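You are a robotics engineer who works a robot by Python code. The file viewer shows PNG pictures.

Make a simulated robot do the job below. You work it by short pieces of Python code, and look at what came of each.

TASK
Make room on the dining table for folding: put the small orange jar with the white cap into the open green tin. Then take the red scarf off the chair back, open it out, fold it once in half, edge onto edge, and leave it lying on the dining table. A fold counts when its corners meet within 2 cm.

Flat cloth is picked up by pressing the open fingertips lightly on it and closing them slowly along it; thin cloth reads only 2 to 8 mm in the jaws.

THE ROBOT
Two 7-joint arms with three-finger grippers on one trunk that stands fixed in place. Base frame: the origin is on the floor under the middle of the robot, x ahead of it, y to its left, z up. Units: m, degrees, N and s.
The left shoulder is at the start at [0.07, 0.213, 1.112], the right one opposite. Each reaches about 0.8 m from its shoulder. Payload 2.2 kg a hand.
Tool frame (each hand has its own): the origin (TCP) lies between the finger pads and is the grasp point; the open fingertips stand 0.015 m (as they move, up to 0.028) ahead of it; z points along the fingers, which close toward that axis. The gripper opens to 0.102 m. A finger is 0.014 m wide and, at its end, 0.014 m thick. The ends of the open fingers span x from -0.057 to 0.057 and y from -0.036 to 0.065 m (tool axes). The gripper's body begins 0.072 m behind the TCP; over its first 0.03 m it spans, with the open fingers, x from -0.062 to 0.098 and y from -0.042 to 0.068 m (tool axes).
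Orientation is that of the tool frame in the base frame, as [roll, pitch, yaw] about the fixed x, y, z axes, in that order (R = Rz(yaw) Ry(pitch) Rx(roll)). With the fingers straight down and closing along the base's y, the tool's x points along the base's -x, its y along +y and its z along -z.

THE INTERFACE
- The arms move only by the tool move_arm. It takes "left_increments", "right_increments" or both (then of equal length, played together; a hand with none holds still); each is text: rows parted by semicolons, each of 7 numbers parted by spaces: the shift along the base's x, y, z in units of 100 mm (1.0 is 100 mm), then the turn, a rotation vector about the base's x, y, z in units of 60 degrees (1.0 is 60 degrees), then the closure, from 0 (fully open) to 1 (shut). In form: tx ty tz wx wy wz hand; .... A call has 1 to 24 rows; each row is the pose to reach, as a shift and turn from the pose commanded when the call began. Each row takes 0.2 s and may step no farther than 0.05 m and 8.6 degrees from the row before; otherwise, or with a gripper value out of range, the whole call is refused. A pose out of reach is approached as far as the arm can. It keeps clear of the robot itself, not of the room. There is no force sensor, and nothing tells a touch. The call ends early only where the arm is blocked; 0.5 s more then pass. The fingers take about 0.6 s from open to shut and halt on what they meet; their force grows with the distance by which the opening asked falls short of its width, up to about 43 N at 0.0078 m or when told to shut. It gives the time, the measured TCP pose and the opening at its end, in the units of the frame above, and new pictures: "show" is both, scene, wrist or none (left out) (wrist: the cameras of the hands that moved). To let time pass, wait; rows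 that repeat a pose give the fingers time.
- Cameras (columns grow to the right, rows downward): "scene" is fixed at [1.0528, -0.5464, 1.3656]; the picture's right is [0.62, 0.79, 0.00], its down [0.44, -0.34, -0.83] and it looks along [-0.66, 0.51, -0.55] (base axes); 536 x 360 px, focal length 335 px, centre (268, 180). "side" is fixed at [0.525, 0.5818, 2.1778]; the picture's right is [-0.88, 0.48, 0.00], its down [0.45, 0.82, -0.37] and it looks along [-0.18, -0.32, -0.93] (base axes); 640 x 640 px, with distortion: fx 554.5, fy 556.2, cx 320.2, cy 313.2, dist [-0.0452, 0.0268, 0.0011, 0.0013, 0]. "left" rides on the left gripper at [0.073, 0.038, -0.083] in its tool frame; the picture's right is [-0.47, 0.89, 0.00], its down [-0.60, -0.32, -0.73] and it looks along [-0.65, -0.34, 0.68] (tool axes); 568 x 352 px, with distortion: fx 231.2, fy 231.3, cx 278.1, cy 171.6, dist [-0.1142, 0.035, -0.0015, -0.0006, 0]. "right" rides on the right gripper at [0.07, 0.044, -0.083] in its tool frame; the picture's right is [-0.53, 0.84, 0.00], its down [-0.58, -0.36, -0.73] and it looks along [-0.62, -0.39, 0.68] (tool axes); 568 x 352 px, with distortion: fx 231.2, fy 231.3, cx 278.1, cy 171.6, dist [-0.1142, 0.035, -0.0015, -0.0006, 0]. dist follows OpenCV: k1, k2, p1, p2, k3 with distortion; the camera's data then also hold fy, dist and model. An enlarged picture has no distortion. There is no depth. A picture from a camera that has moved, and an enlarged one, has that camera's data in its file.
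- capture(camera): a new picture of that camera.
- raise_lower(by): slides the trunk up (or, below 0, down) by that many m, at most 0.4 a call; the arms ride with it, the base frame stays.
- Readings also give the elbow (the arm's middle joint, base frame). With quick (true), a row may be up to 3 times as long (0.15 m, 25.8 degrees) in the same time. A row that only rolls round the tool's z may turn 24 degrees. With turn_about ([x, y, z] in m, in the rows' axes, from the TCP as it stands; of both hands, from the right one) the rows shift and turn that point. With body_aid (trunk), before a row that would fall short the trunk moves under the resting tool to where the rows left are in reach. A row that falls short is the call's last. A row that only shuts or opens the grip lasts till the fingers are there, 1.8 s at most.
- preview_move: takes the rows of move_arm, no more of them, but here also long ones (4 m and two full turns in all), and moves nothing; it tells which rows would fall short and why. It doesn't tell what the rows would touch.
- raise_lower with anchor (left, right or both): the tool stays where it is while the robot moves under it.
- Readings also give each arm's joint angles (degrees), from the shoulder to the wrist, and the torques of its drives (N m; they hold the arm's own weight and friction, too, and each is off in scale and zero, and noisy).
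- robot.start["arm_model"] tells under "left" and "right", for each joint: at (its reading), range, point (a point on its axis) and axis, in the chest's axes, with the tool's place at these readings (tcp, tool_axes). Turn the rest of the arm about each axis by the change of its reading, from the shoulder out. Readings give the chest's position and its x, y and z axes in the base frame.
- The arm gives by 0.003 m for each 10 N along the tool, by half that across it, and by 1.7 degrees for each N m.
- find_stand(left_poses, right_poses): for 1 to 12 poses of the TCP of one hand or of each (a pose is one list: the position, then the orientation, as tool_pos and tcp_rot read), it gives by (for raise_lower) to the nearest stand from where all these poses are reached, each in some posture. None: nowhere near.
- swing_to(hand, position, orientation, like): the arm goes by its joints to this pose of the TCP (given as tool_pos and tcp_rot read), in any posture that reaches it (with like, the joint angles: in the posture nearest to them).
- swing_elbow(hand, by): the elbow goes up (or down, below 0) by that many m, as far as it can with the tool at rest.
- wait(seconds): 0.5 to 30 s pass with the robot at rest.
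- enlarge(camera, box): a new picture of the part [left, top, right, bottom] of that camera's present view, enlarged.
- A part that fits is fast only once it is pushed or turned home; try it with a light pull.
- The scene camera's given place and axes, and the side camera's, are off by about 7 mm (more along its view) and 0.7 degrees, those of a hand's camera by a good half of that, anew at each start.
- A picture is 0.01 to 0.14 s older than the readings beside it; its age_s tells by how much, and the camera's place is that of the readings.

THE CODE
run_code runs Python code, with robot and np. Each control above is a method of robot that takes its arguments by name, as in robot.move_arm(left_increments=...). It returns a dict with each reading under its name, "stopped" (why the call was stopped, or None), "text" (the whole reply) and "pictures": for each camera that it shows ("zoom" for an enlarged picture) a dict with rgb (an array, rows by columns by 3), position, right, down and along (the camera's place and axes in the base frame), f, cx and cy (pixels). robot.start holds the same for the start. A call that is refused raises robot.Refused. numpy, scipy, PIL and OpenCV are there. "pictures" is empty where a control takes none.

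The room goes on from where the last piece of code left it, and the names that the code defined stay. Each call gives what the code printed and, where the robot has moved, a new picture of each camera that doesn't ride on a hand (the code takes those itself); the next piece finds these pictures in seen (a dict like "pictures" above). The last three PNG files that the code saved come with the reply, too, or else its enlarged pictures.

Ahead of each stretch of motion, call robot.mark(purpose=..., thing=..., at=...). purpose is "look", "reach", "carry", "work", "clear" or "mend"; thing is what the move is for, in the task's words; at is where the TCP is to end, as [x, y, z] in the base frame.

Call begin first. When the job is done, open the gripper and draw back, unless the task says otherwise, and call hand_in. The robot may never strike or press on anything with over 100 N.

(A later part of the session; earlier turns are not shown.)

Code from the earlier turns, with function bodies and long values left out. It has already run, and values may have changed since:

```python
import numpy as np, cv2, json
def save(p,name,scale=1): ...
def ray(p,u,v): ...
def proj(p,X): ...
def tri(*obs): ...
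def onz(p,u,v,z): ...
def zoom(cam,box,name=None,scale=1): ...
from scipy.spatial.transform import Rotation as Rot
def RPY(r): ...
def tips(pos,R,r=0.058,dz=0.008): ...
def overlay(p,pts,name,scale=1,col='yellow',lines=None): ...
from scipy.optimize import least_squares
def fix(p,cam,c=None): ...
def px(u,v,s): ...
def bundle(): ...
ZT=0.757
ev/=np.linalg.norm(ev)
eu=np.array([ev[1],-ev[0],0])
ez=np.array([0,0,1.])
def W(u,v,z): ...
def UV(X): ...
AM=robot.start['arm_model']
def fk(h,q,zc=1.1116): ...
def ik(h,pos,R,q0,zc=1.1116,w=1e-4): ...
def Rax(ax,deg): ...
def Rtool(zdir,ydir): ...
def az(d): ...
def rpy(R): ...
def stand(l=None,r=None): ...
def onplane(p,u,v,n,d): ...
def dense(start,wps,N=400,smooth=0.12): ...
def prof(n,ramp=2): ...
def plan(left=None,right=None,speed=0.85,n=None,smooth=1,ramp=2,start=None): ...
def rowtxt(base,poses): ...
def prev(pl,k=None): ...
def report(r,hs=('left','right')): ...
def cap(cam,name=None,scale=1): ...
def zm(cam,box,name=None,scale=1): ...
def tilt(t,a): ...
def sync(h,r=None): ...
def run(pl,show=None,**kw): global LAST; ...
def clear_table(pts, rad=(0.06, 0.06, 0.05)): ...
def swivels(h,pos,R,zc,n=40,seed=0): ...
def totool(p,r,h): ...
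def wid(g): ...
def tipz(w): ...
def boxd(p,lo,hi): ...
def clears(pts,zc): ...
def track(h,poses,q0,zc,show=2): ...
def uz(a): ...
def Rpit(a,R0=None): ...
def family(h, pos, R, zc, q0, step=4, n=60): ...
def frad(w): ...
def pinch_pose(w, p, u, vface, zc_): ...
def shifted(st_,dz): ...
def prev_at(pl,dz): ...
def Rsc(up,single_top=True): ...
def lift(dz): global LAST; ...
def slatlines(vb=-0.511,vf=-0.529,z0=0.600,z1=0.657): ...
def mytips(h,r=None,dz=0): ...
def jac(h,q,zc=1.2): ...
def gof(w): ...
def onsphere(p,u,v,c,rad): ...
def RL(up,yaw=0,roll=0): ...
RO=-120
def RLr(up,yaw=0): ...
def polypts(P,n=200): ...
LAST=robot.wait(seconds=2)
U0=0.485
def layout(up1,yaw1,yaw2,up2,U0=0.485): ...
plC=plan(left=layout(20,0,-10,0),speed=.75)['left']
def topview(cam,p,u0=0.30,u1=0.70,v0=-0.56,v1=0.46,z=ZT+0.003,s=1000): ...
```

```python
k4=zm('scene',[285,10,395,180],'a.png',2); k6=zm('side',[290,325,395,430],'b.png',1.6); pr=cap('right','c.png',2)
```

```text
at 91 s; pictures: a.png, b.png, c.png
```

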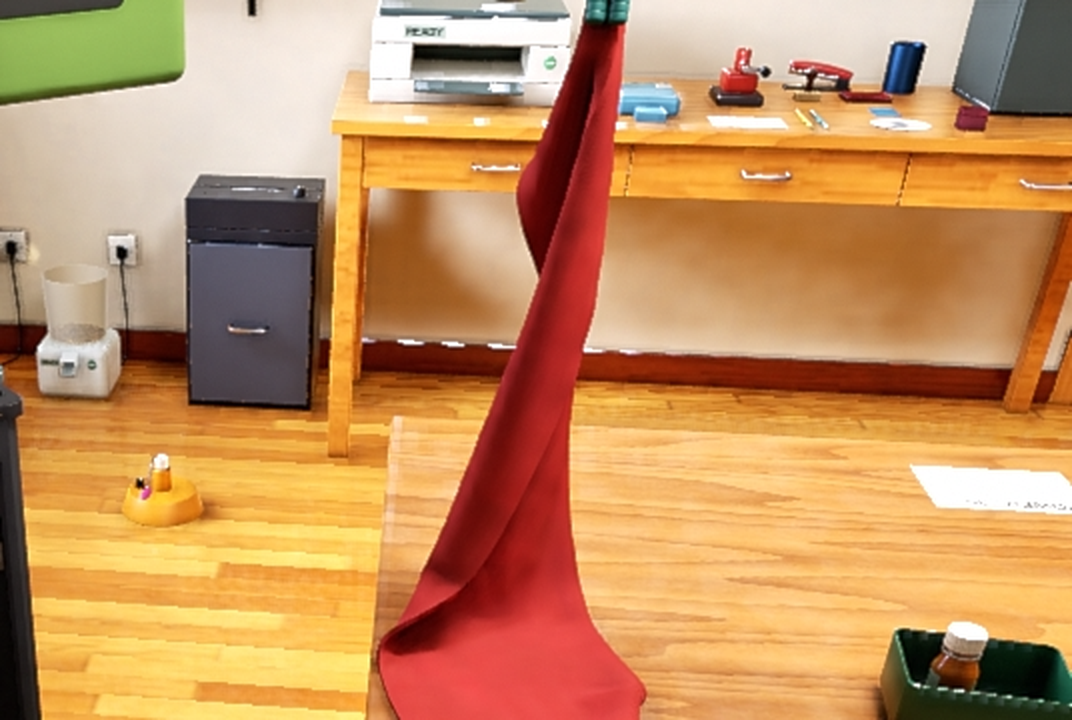

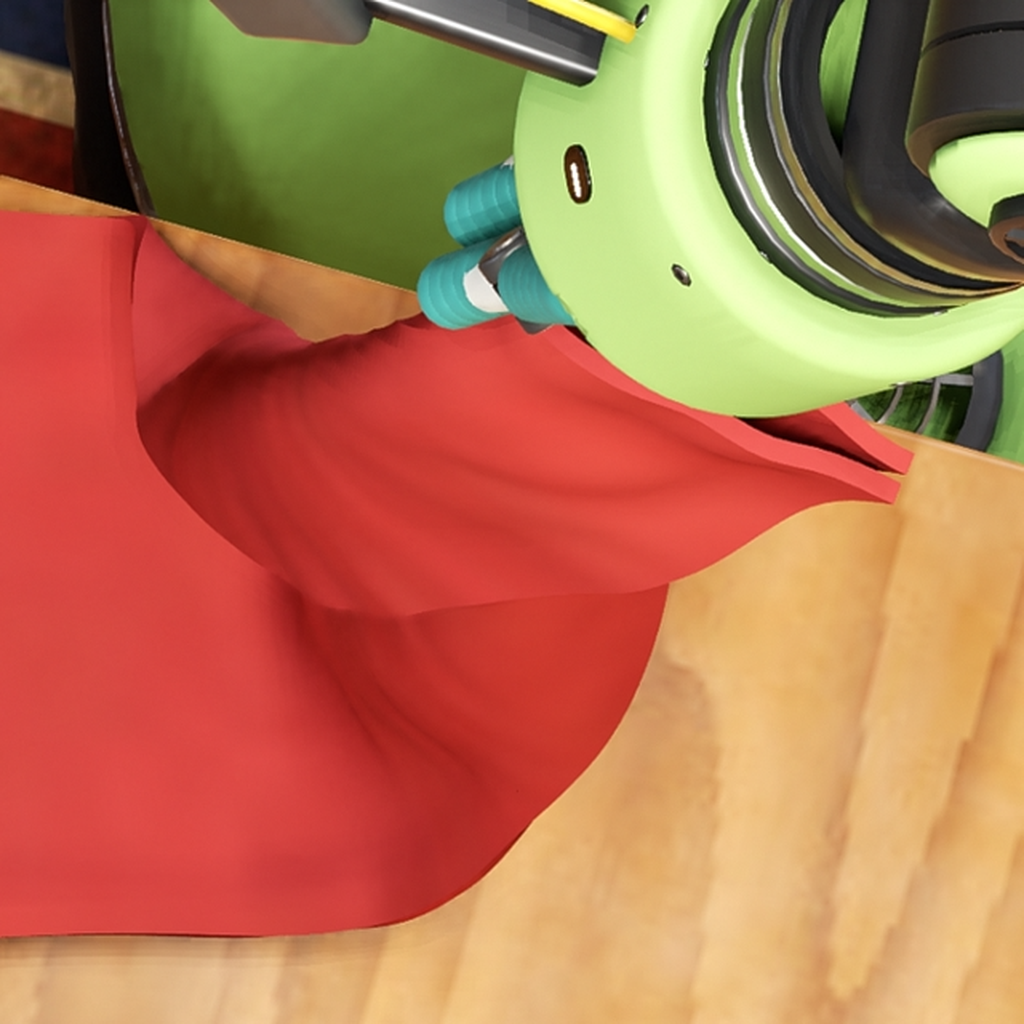

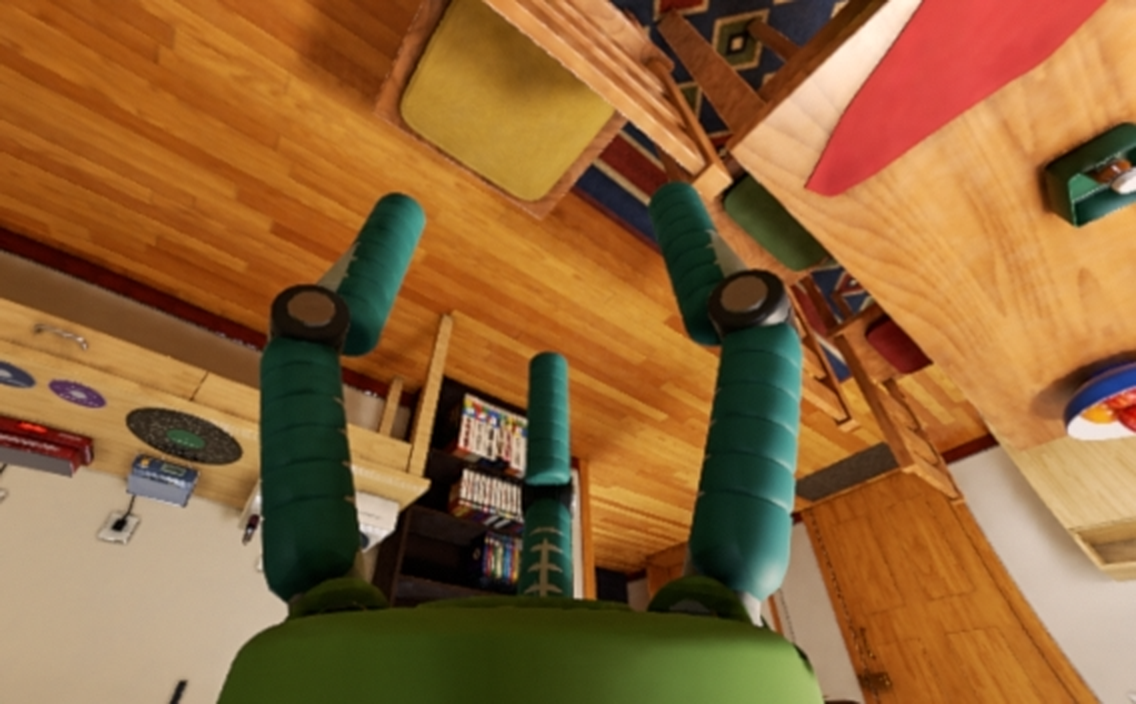

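```python
k4=zm('scene',[310,20,385,80],'a.png',2); k5=zm('scene',[295,85,380,170],'b.png',2); k7=zm('left',[210,0,350,230],'c.png',2)
```

```text
at 91 s; pictures: a.png, b.png, c.png
```

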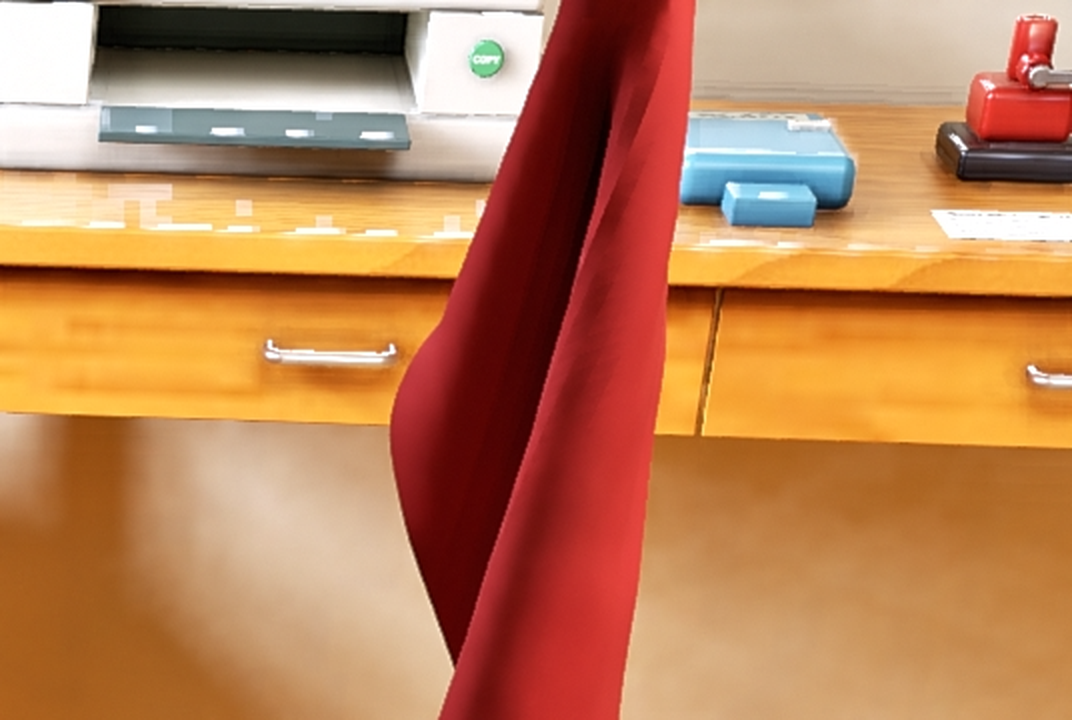

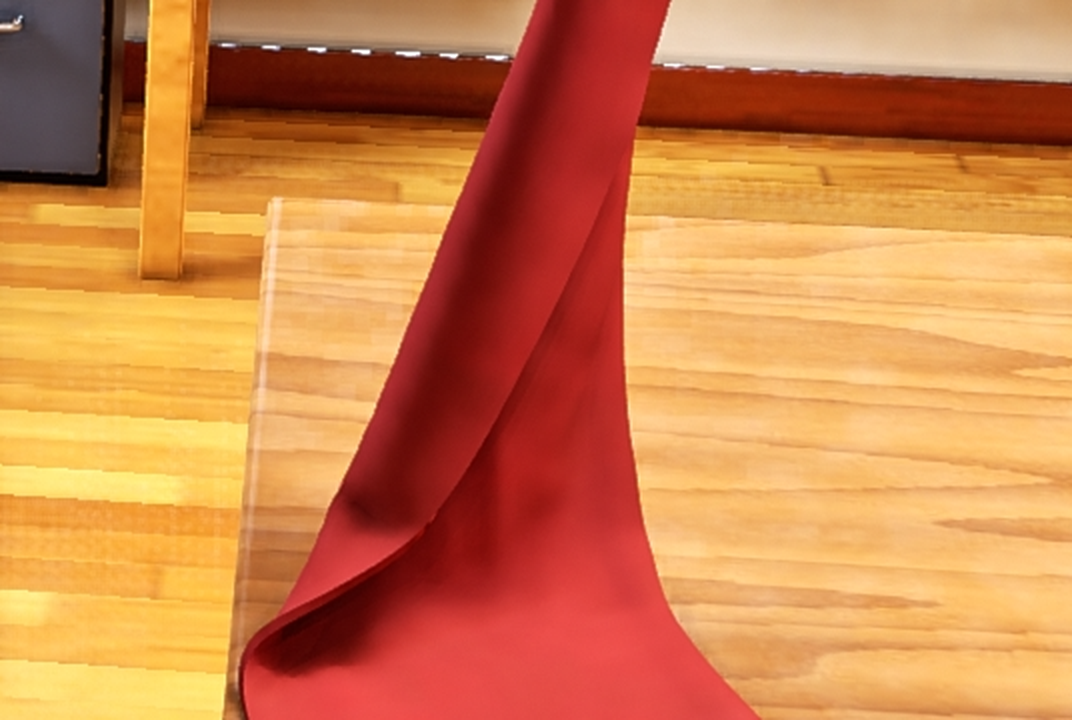

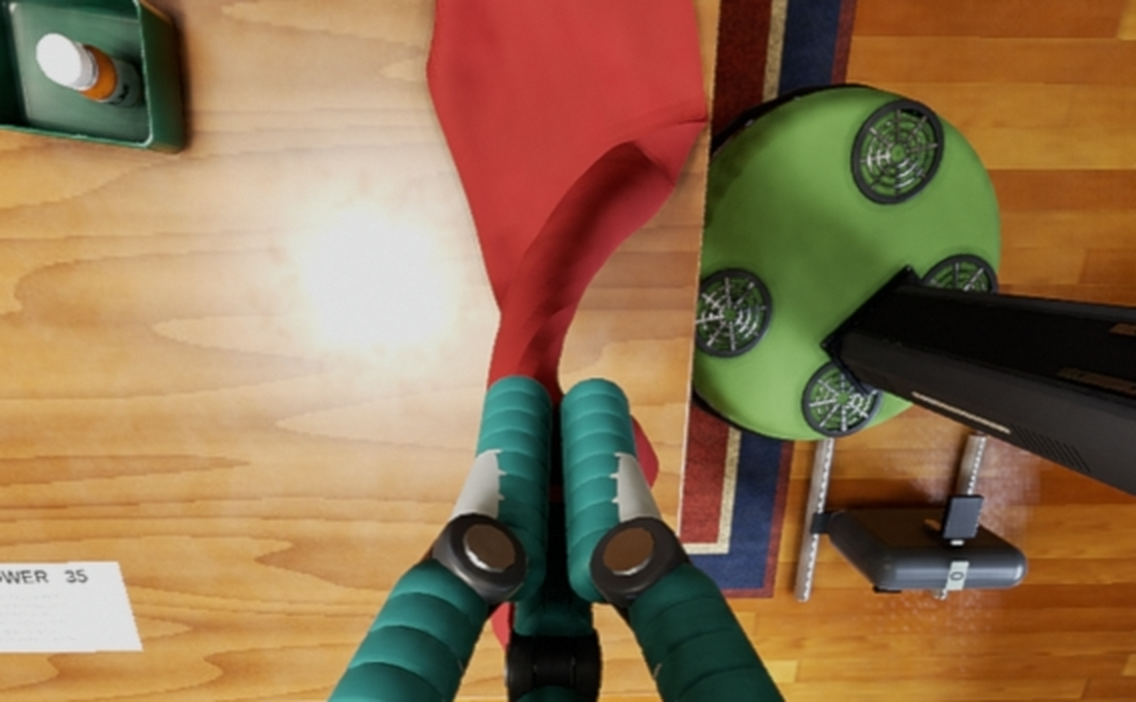

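```python
def rod(a,t):
    K=np.array([[0,-a[2],a[1]],[a[2],0,-a[0]],[-a[1],a[0],0]]); return np.eye(3)+np.sin(t)[:,None,None]*K+(1-np.cos(t))[:,None,None]*(K@K)
def fkv(h,Q,zc):
    m=AM[h]; Q=np.atleast_2d(Q); n=len(Q); R=np.tile(np.eye(3),(n,1,1)); t=np.zeros((n,3)); pts=[]
    for i in range(7):
        p=np.array(m['point'][i]); pts.append(R@p+t); a=np.array(m['axis'][i]); Ri=rod(a/np.linalg.norm(a),np.radians(Q[:,i]-m['at'][i]))
        t=t+np.einsum('nij,nj->ni',R,p-Ri@p); R=R@Ri
    o=np.array([0,0,zc]); return R@np.array(m['tcp'])+t+o,R@np.array(m['tool_axes']).T,np.stack(pts,1)+o
def ikf(h,pos,R,q0,zc,it=60,lam=1e-4):
    rg=np.array(AM[h]['range']); q=np.array(q0,float)
    for k in range(it):
        P,Rs,_=fkv(h,np.vstack([q,q+np.eye(7)*.01]),zc)
        e=np.r_[pos-P[0],.2*Rot.from_matrix(R@Rs[0].T).as_rotvec()]
        if np.linalg.norm(e)<1e-5: break
        J=np.c_[P[1:]-P[0],.2*Rot.from_matrix(Rs[1:]@Rs[0].T).as_rotvec()].T/np.radians(.01); free=np.ones(7)
        for _ in range(3):
            Jf=J*free; dq=np.degrees(Jf.T@np.linalg.solve(Jf@Jf.T+lam*np.eye(6),e))
            bad=((q<=rg[:,0]+1e-6)&(dq<0))|((q>=rg[:,1]-1e-6)&(dq>0))
            if not bad.any(): break
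            free[bad]=0
        q=np.clip(q+dq*min(1,15/max(np.abs(dq).max(),1e-9)),rg[:,0],rg[:,1])
    return q,np.linalg.norm(e)
# how far clockwise can the down-pointing hand be turned along the lay-out, in the elbow-out posture with q6>0 ?
for zc in(1.32,1.2):
  for v,z in((0.0,1.22),(0.12,1.12),(0.25,1.0),(0.40,0.85),(0.55,0.85)):
    q,e=ikf('left',W(0.5,v,z),RLr(-90),[110,80,-100,110,-90,90,-40],zc); best=None
    for y in range(0,-200,-10):
        q2,e=ikf('left',W(0.5,v,z),RLr(-90,y),q,zc)
        if e>1e-3: break
        q=q2; best=y
    print(zc,v,z,best,q.round(0),UV(fkv('left',q,zc)[2][0,3]).round(2))
```

```text
1.32 0.0 1.22 -190 [ 114.   82.  -92.  121.  -76.  106. -164.] [0.46 0.26 1.35]
1.32 0.12 1.12 -170 [ 108.  109. -101.  129.  -91.   99. -165.] [0.36 0.36 1.29]
1.32 0.25 1.0 -150 [  88.  124. -111.  117. -100.   70. -170.] [0.28 0.39 1.31]
1.32 0.4 0.85 -110 [ 111.  124. -146.   75.  -93.   50. -167.] [0.29 0.38 1.24]
1.32 0.55 0.85 None [ 142.  122. -144.   19.  -91.   64. -105.] [0.33 0.34 1.19]
1.2 0.0 1.22 -190 [ 149.   70. -114.  107.  -62.  115. -166.] [0.45 0.24 1.3 ]
1.2 0.12 1.12 -180 [  95.  102.  -65.  123.  -74.  115. -171.] [0.38 0.34 1.21]
1.2 0.25 1.0 -150 [  95.  128.  -89.  121.  -90.   96. -172.] [0.26 0.4  1.19]
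1.2 0.4 0.85 -110 [  99.  133. -116.   92.  -97.   71. -164.] [0.24 0.4  1.16]
1.2 0.55 0.85 -80 [ 114.  126. -114.   46.  -97.   78. -172.] [0.28 0.38 1.13]
at 91 s; pictures: none, as the robot has not moved
```

```python
zc=1.3235; rgL=np.array(AM['left']['range'])
q0=np.array(LAST['left_joint angles'])
Pend=W(0.51,0.03,1.205)
q1,e=ikf('left',Pend,RLr(-90,-175),[110,82,-92,121,-76,106,-160],zc); print(q1.round(0),e)
N=16; s_=np.linspace(0,1,N+2)[:,None]; Q0=q0+(q1-q0)*s_
Pref=fkv('left',q0,zc)[0]+(Pend-fkv('left',q0,zc)[0])*s_+np.sin(np.pi*s_)*(eu*.06-ev*.04+ez*.01)
def resf(x):
    Q=np.vstack([q0,x.reshape(N,7),q1]); P,Rs,pts=fkv('left',Q,zc)
    dR=Rot.from_matrix(np.einsum('nij,nkj->nik',Rs[1:],Rs[:-1])).as_rotvec()
    return np.r_[(np.diff(Q,axis=0)*np.array([.6,1,.6,1,.5,.5,.5])/40).ravel(),(np.diff(Q,2,axis=0)/15).ravel(),((P-Pref)/.05).ravel(),(dR*2).ravel(),np.maximum(Q[:,3]-136,0)/3]
sol=least_squares(resf,np.clip(Q0[1:-1],rgL[:,0]+3,rgL[:,1]-3).ravel(),bounds=(np.tile(rgL[:,0]+2,N),np.tile(rgL[:,1]-2,N)),max_nfev=60)
Qf=np.vstack([q0,sol.x.reshape(N,7),q1]); P,Rs,pts=fkv('left',Qf,zc)
for i in range(N+2): print(Qf[i].round(0),UV(P[i]).round(3),'tool',UV(Rs[i][:,2]).round(2),'elb',UV(pts[i,3]).round(2))
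sync('left')
plF=plan(left=[(P[i],Rs[i],1) for i in range(2,N+2)],speed=.97,ramp=1)['left']; print(len(plF)); print(prev({'left':plF})); print(prev({'left':plF[:24]}))
```

```text
[ 111.   88.  -92.  122.  -79.  106. -154.] 4.489523930225183e-06
[   9.   72.   30.  127.  104. -107. -157.] [ 0.483 -0.006  1.242] tool [-0.02 -0.41 -0.91] elb [0.43 0.28 1.25]
[  11.   85.   19.  128.  102.  -98. -160.] [ 0.494 -0.016  1.243] tool [ 0.08 -0.32 -0.95] elb [0.43 0.29 1.31]
[  14.   96.    9.  129.  101.  -88. -163.] [ 0.507 -0.02   1.242] tool [ 0.18 -0.26 -0.95] elb [0.42 0.3  1.37]
[  17.  107.    0.  132.   99.  -76. -165.] [ 0.519 -0.023  1.24 ] tool [ 0.28 -0.26 -0.92] elb [0.4  0.31 1.42]
[  19.  116.   -8.  134.   95.  -62. -168.] [ 0.531 -0.027  1.238] tool [ 0.37 -0.3  -0.88] elb [0.38 0.31 1.45]
[  21.  122.  -17.  136.   89.  -47. -169.] [ 0.545 -0.032  1.235] tool [ 0.44 -0.38 -0.82] elb [0.36 0.31 1.48]
[  21.  127.  -26.  136.   79.  -31. -170.] [ 0.562 -0.035  1.234] tool [ 0.48 -0.48 -0.73] elb [0.35 0.3  1.49]
[  22.  129.  -34.  136.   66.  -17. -170.] [ 0.569 -0.035  1.233] tool [ 0.49 -0.59 -0.64] elb [0.34 0.31 1.5 ]
[  24.  130.  -43.  136.   49.   -4. -169.] [ 0.563 -0.034  1.231] tool [ 0.44 -0.69 -0.57] elb [0.33 0.31 1.5 ]
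[  28.  129.  -49.  133.   31.    7. -168.] [ 0.559 -0.029  1.231] tool [ 0.36 -0.78 -0.51] elb [0.33 0.32 1.49]
[  33.  126.  -55.  128.   13.   17. -165.] [ 0.556 -0.023  1.23 ] tool [ 0.26 -0.84 -0.48] elb [0.33 0.34 1.46]
[  41.  121.  -59.  123.   -5.   28. -163.] [ 0.553 -0.017  1.228] tool [ 0.14 -0.86 -0.49] elb [0.34 0.35 1.44]
[  51.  116.  -63.  118.  -22.   39. -160.] [ 0.548 -0.01   1.224] tool [ 0.03 -0.85 -0.53] elb [0.34 0.36 1.4 ]
[  63.  112.  -66.  115.  -37.   52. -158.] [ 0.542 -0.004  1.22 ] tool [-0.05 -0.79 -0.62] elb [0.35 0.36 1.37]
[  76.  107.  -70.  114.  -51.   65. -156.] [0.536 0.004 1.216] tool [-0.11 -0.68 -0.73] elb [0.37 0.35 1.35]
[  88.  101.  -75.  115.  -62.   79. -155.] [0.528 0.011 1.21 ] tool [-0.13 -0.51 -0.85] elb [0.39 0.34 1.33]
[ 100.   95.  -82.  118.  -71.   93. -155.] [0.518 0.018 1.205] tool [-0.1  -0.28 -0.95] elb [0.41 0.32 1.33]
[ 111.   88.  -92.  122.  -79.  106. -154.] [0.51  0.03  1.205] tool [ 0. -0. -1.] elb [0.44 0.29 1.34]
27
every row is in reach
every row is in reach
at 91 s; pictures: scene, side
```

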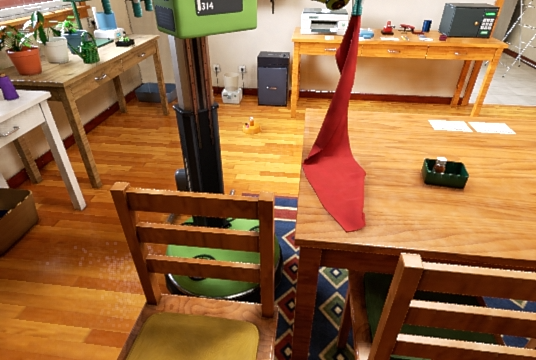

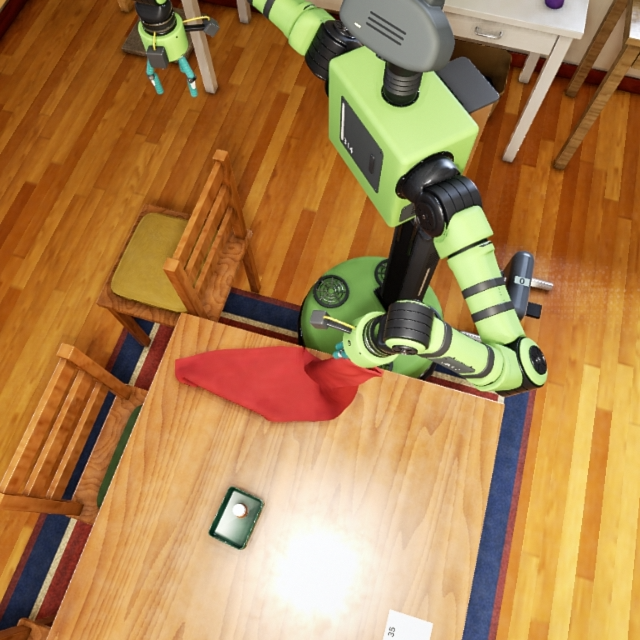

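```python
robot.mark(purpose='mend',thing='red scarf, take out the half twist',at=list(map(float,Pend)))
r=run({'left':plF})
k4=zm('scene',[270,0,470,250],'a.png',2); pl_=cap('left','b.png',2); e2=zm('side',[150,250,420,520],'c.png',1.6)
```

```text
left uvz [0.5134 0.0323 1.2048] err mm [ 0.8  4.1 -0.2] deg 0.3 w 0.0023 q [7.4, 111.9, -1.6, 121.4, -68.4, 84.1, -161.7] elbow [0.4074 0.2915 1.4377] tq [6.39, 9.74, 6.12, -3.5, -0.13, 0.31, -0.01]
t 98.2 chest [-0.0001, 0.0009, 1.3226] stopped None
at 99 s; pictures: scene, side, a.png, b.png, c.png
```

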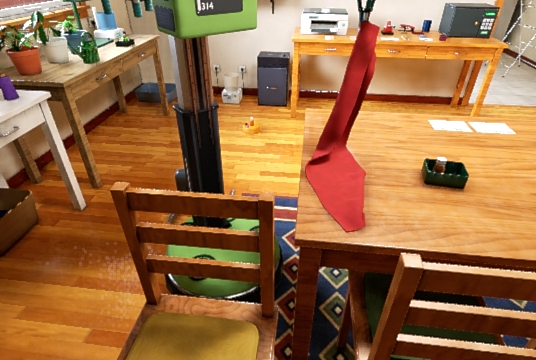

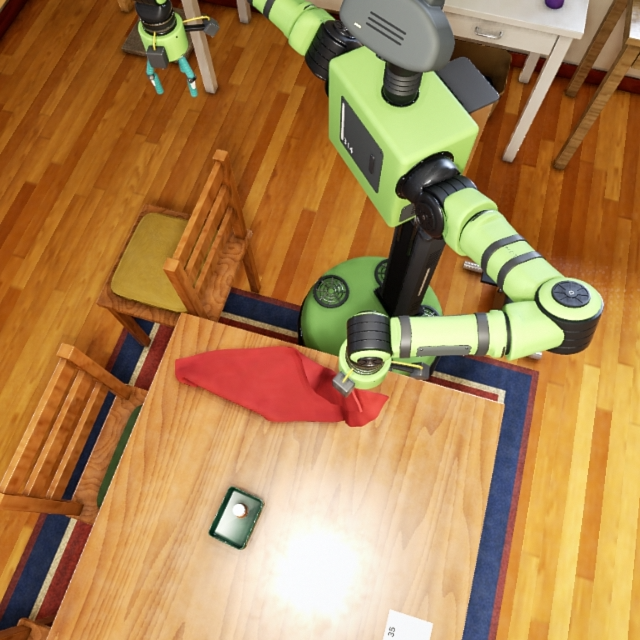

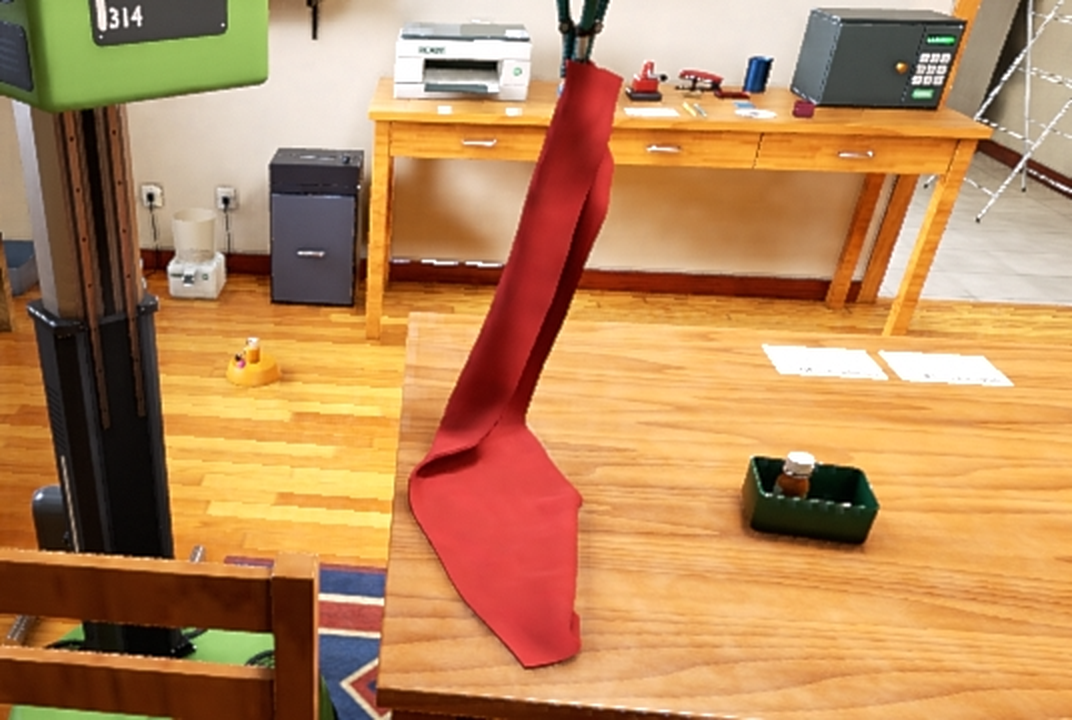

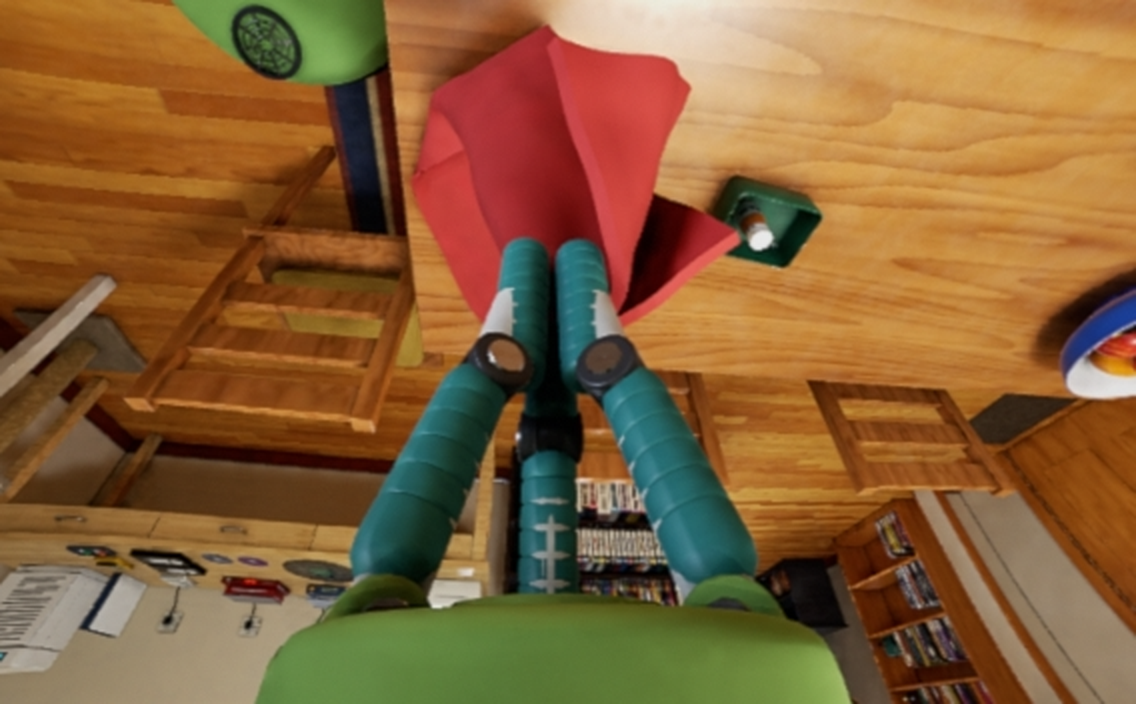

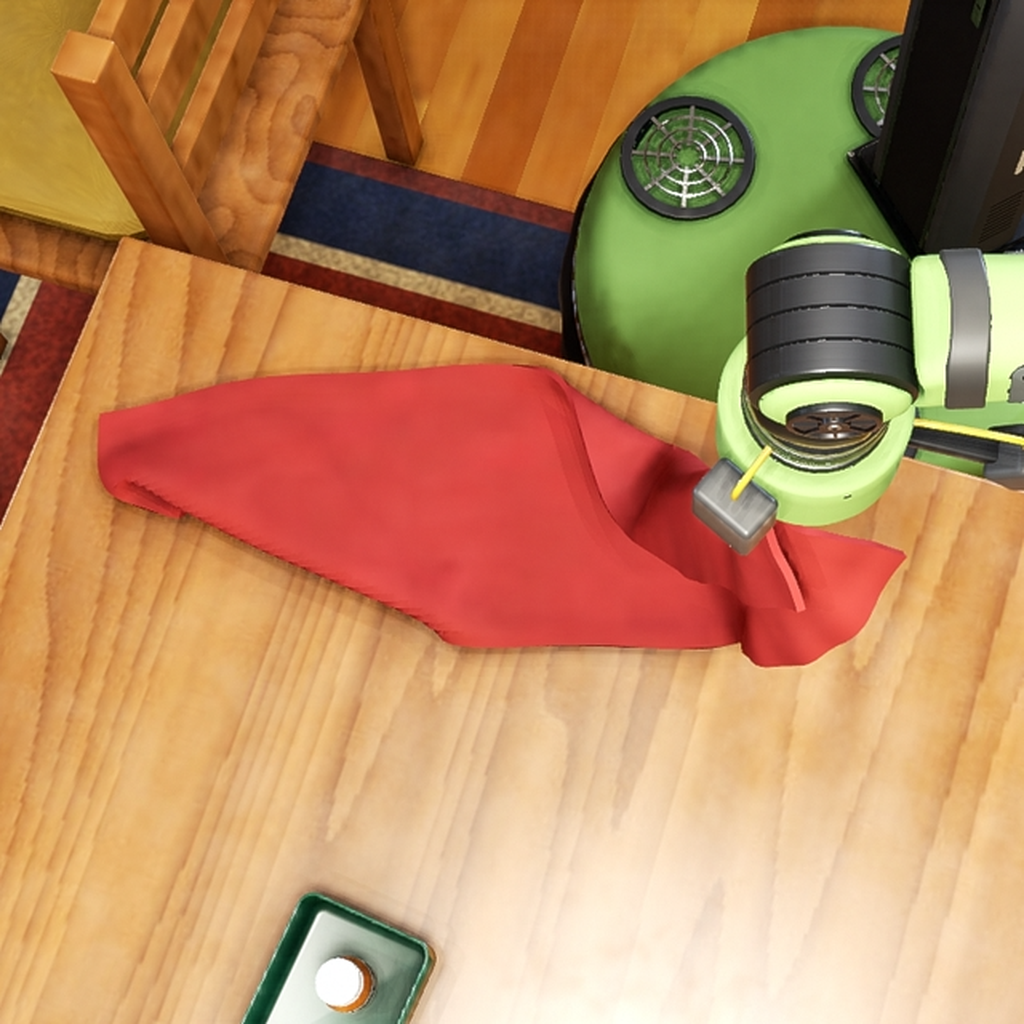

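```python
sync('left')
Pn=W(0.415,0.085,1.15)
pl=plan(left=[(W(0.455,0.04,1.20),RLr(-90,-175),1),(Pn,RLr(-90,-170),1)],speed=.5); t=prev(pl); print(len(pl['left']),t)
if 'every row' in t:
    robot.mark(purpose='work',thing='red scarf, open it out on the dining table',at=list(map(float,Pn)))
    r=run(pl)
    k4=zm('scene',[250,0,450,250],'a.png',2); pl_=cap('left','b.png',2); e2=zm('side',[160,250,440,530],'c.png',1.6)
```

```text
8 left hand would fall short: row 7, 8 (row 7: joint 4 at its end (1 is at the shoulder); short by 0.015 m and 1.0 degrees; the last pose is in reach with the trunk moved by -0.05 m; with body_aid the robot looks for a place from which the rows are in reach)
at 100 s; pictures: scene, side
```

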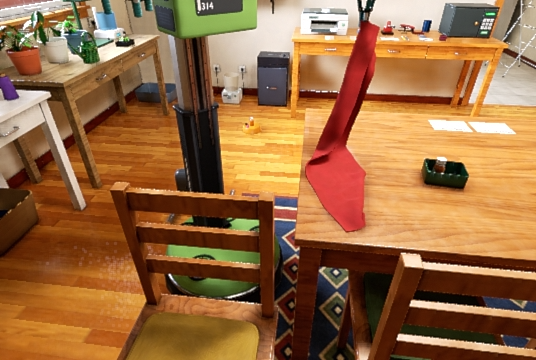

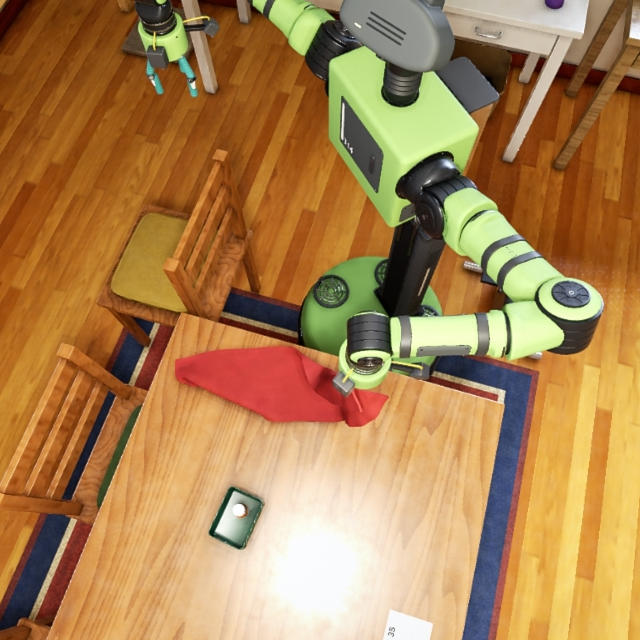

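```python
Pn=W(0.49,0.29,0.90)
for y1,y2 in((-155,-125),(-150,-115)):
    pl=plan(left=[(W(0.495,0.16,1.06),RLr(-90,y1),1),(Pn,RLr(-90,y2),1)],speed=.6); t=prev(pl); print(len(pl['left']),t)
    if 'every row' in t: break
if 'every row' in t:
    robot.mark(purpose='work',thing='red scarf, lay the held end on the dining table',at=list(map(float,Pn)))
    r=run(pl)
    k4=zm('scene',[270,70,430,250],'a.png',2); pl_=cap('left','b.png',2); e2=zm('side',[160,230,500,570],'c.png',1.6)
```

```text
16 every row is in reach
left uvz [0.4903 0.2895 0.9027] err mm [ 0.6 -0.1  2.7] deg 0.2 w 0.0023 q [22.1, 106.3, -92.0, 104.2, -85.3, 20.3, -145.8] elbow [0.3965 0.3266 1.3746] tq [1.21, 12.82, 2.53, -2.16, -0.08, 0.16, 0.18]
t 103.2 chest [-0.0002, 0.0011, 1.3226] stopped None
at 104 s; pictures: scene, side, a.png, b.png, c.png
```

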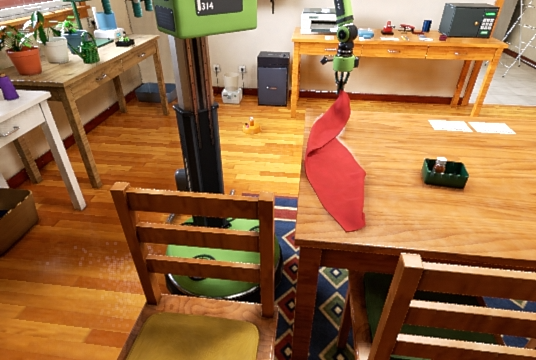

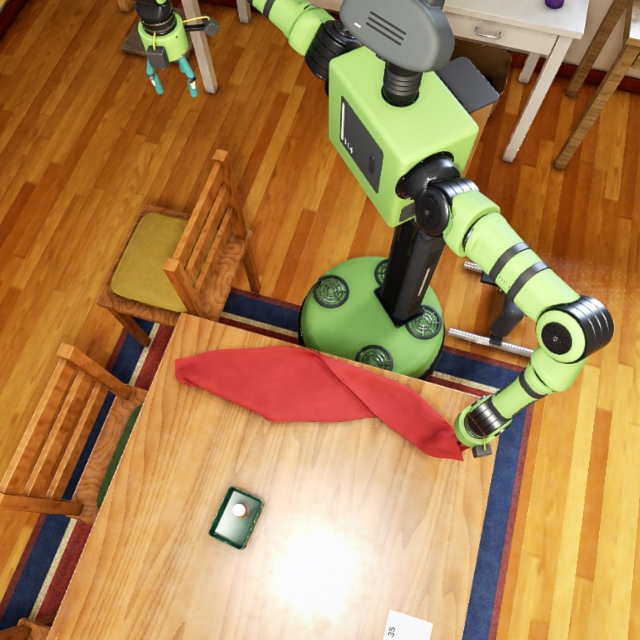

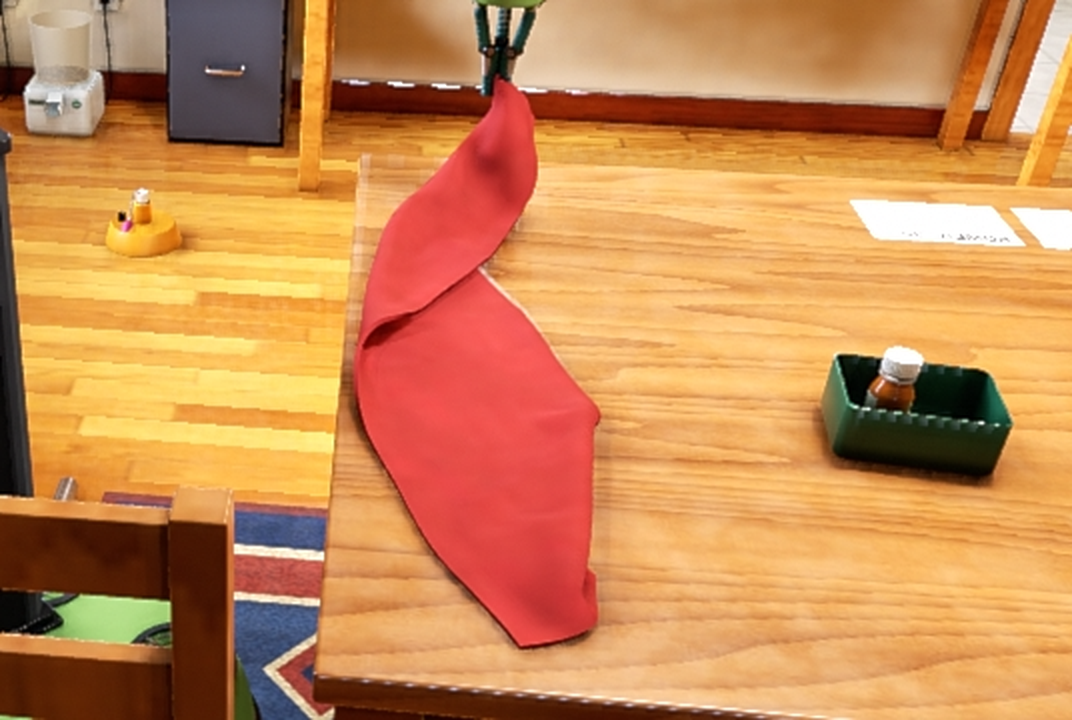

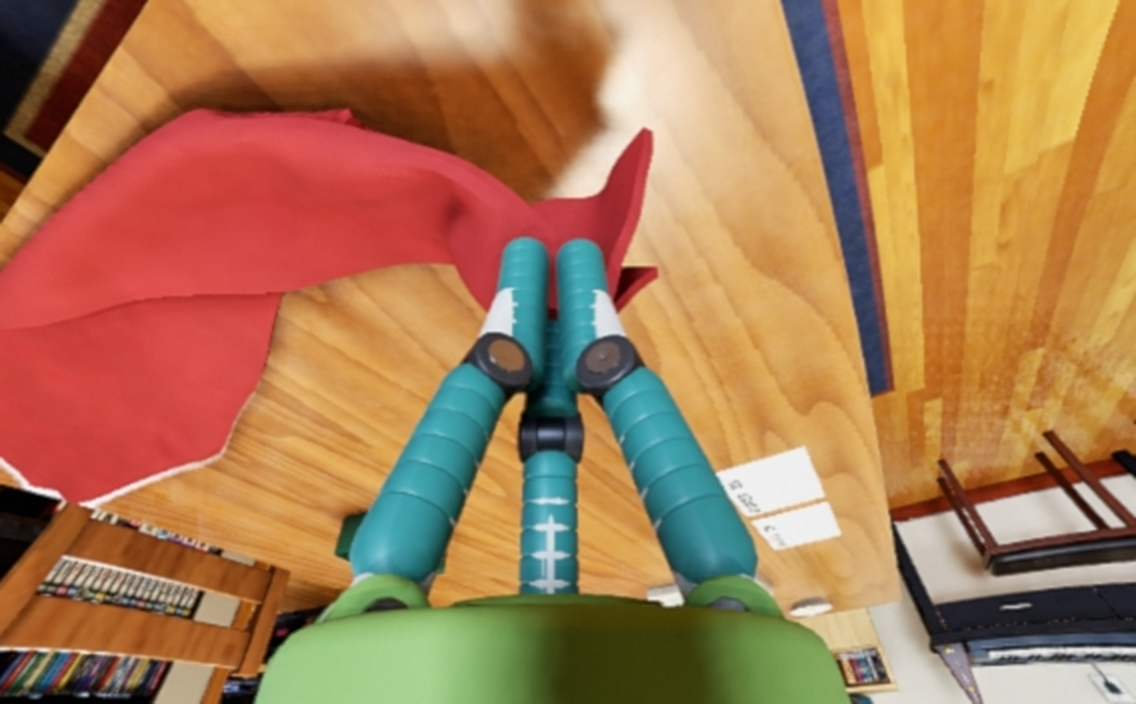

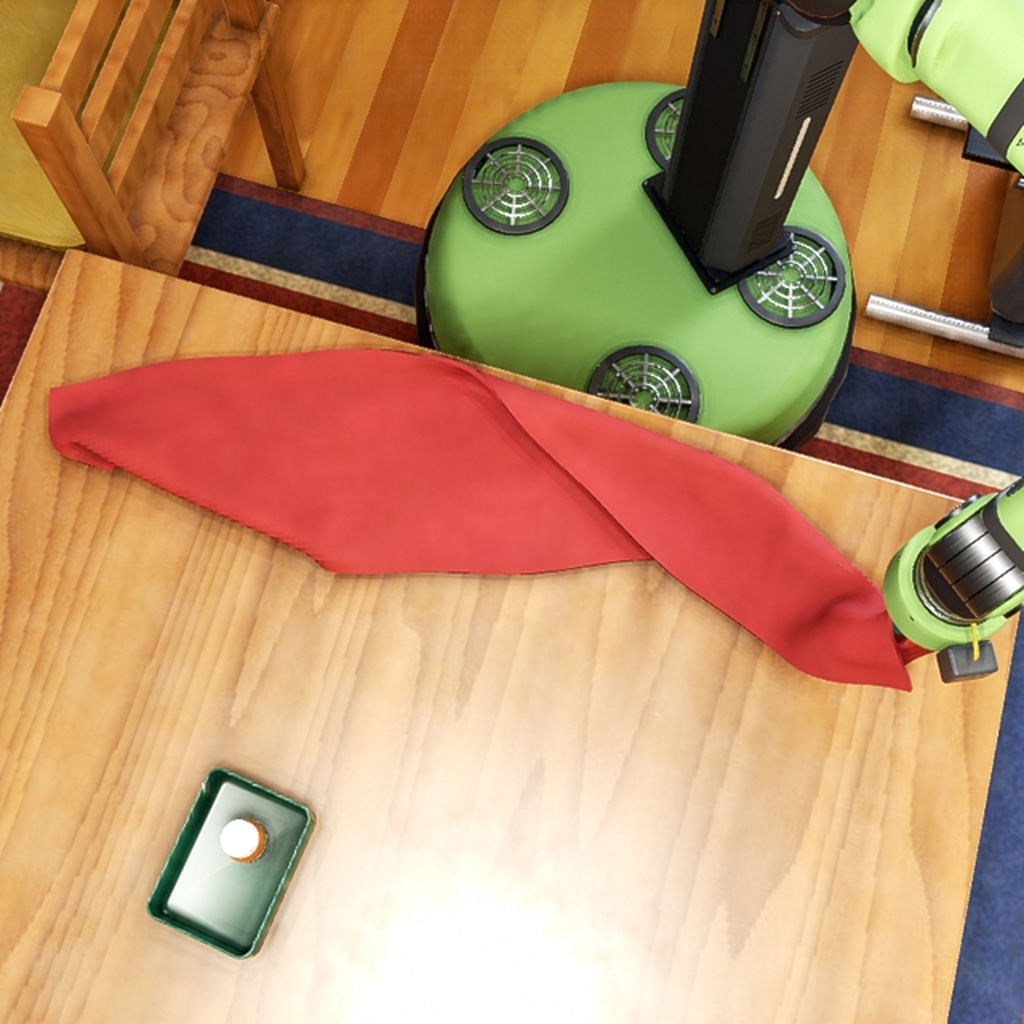

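```python
ps=zm('side',[160,230,500,570],'s1.png',1)
pc=zm('scene',[270,70,430,250],'s2.png',1)
pl_=cap('left','s3.png',2)
```

```text
at 104 s; pictures: s1.png, s2.png, s3.png
```

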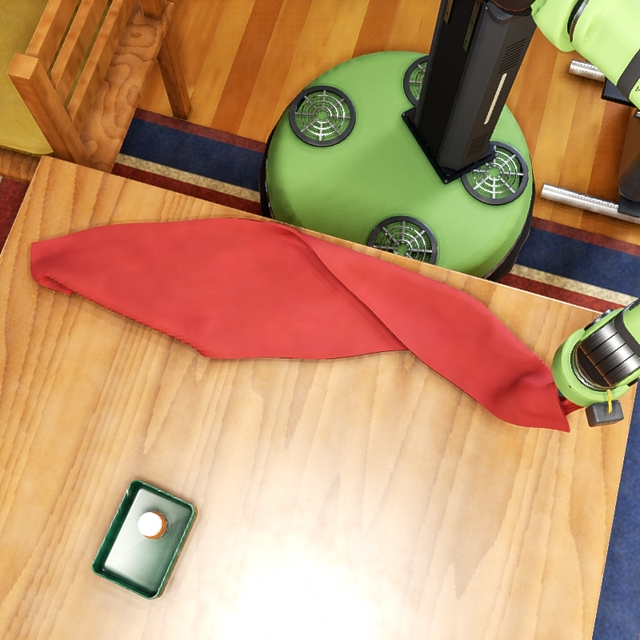

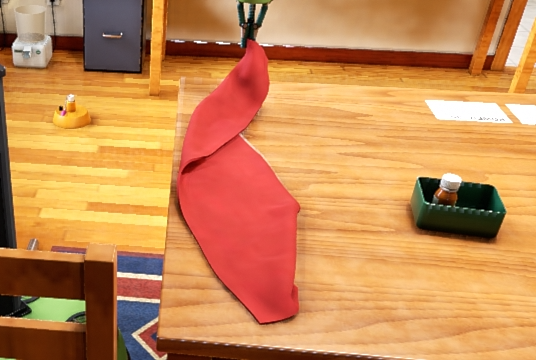

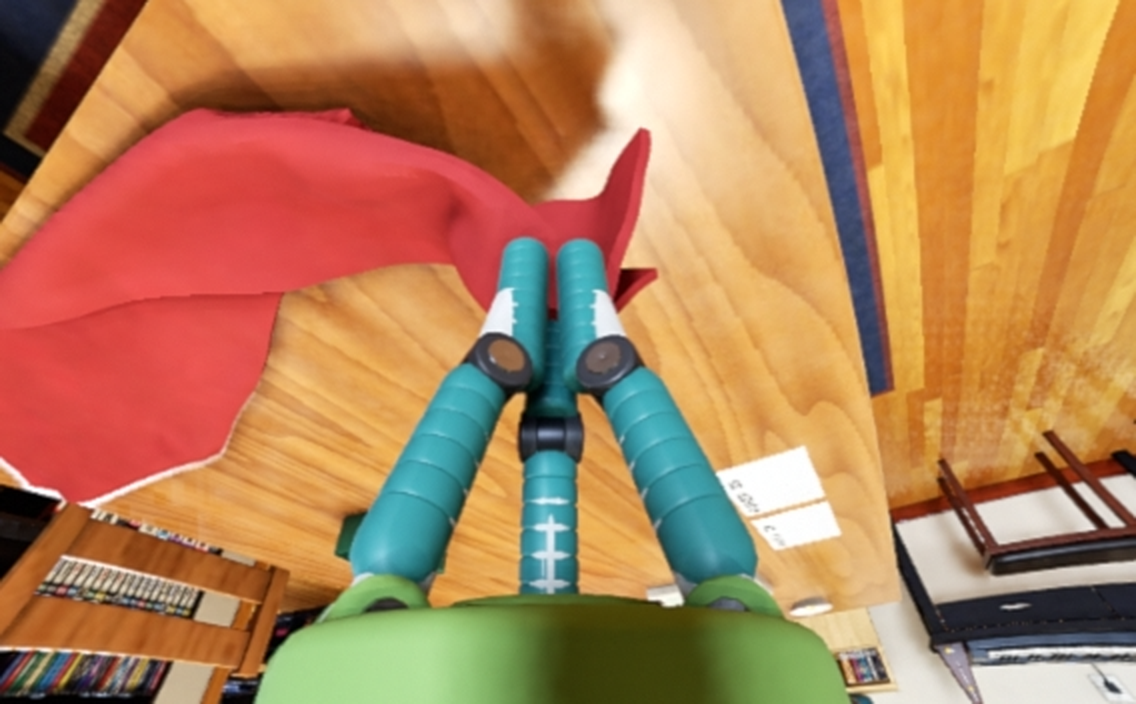

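```python
a1=zm('side',[400,380,507,487],'s1.png',1.5)
a2=zm('side',[165,325,272,432],'s2.png',1.5)
a3=zm('scene',[315,65,375,150],'s3.png',2)
print(a1['rgb'].shape,a3['rgb'].shape)
print(RO)
```

```text
(640, 640, 3) (360, 536, 3)
-120
at 104 s; pictures: s1.png, s2.png, s3.png
```

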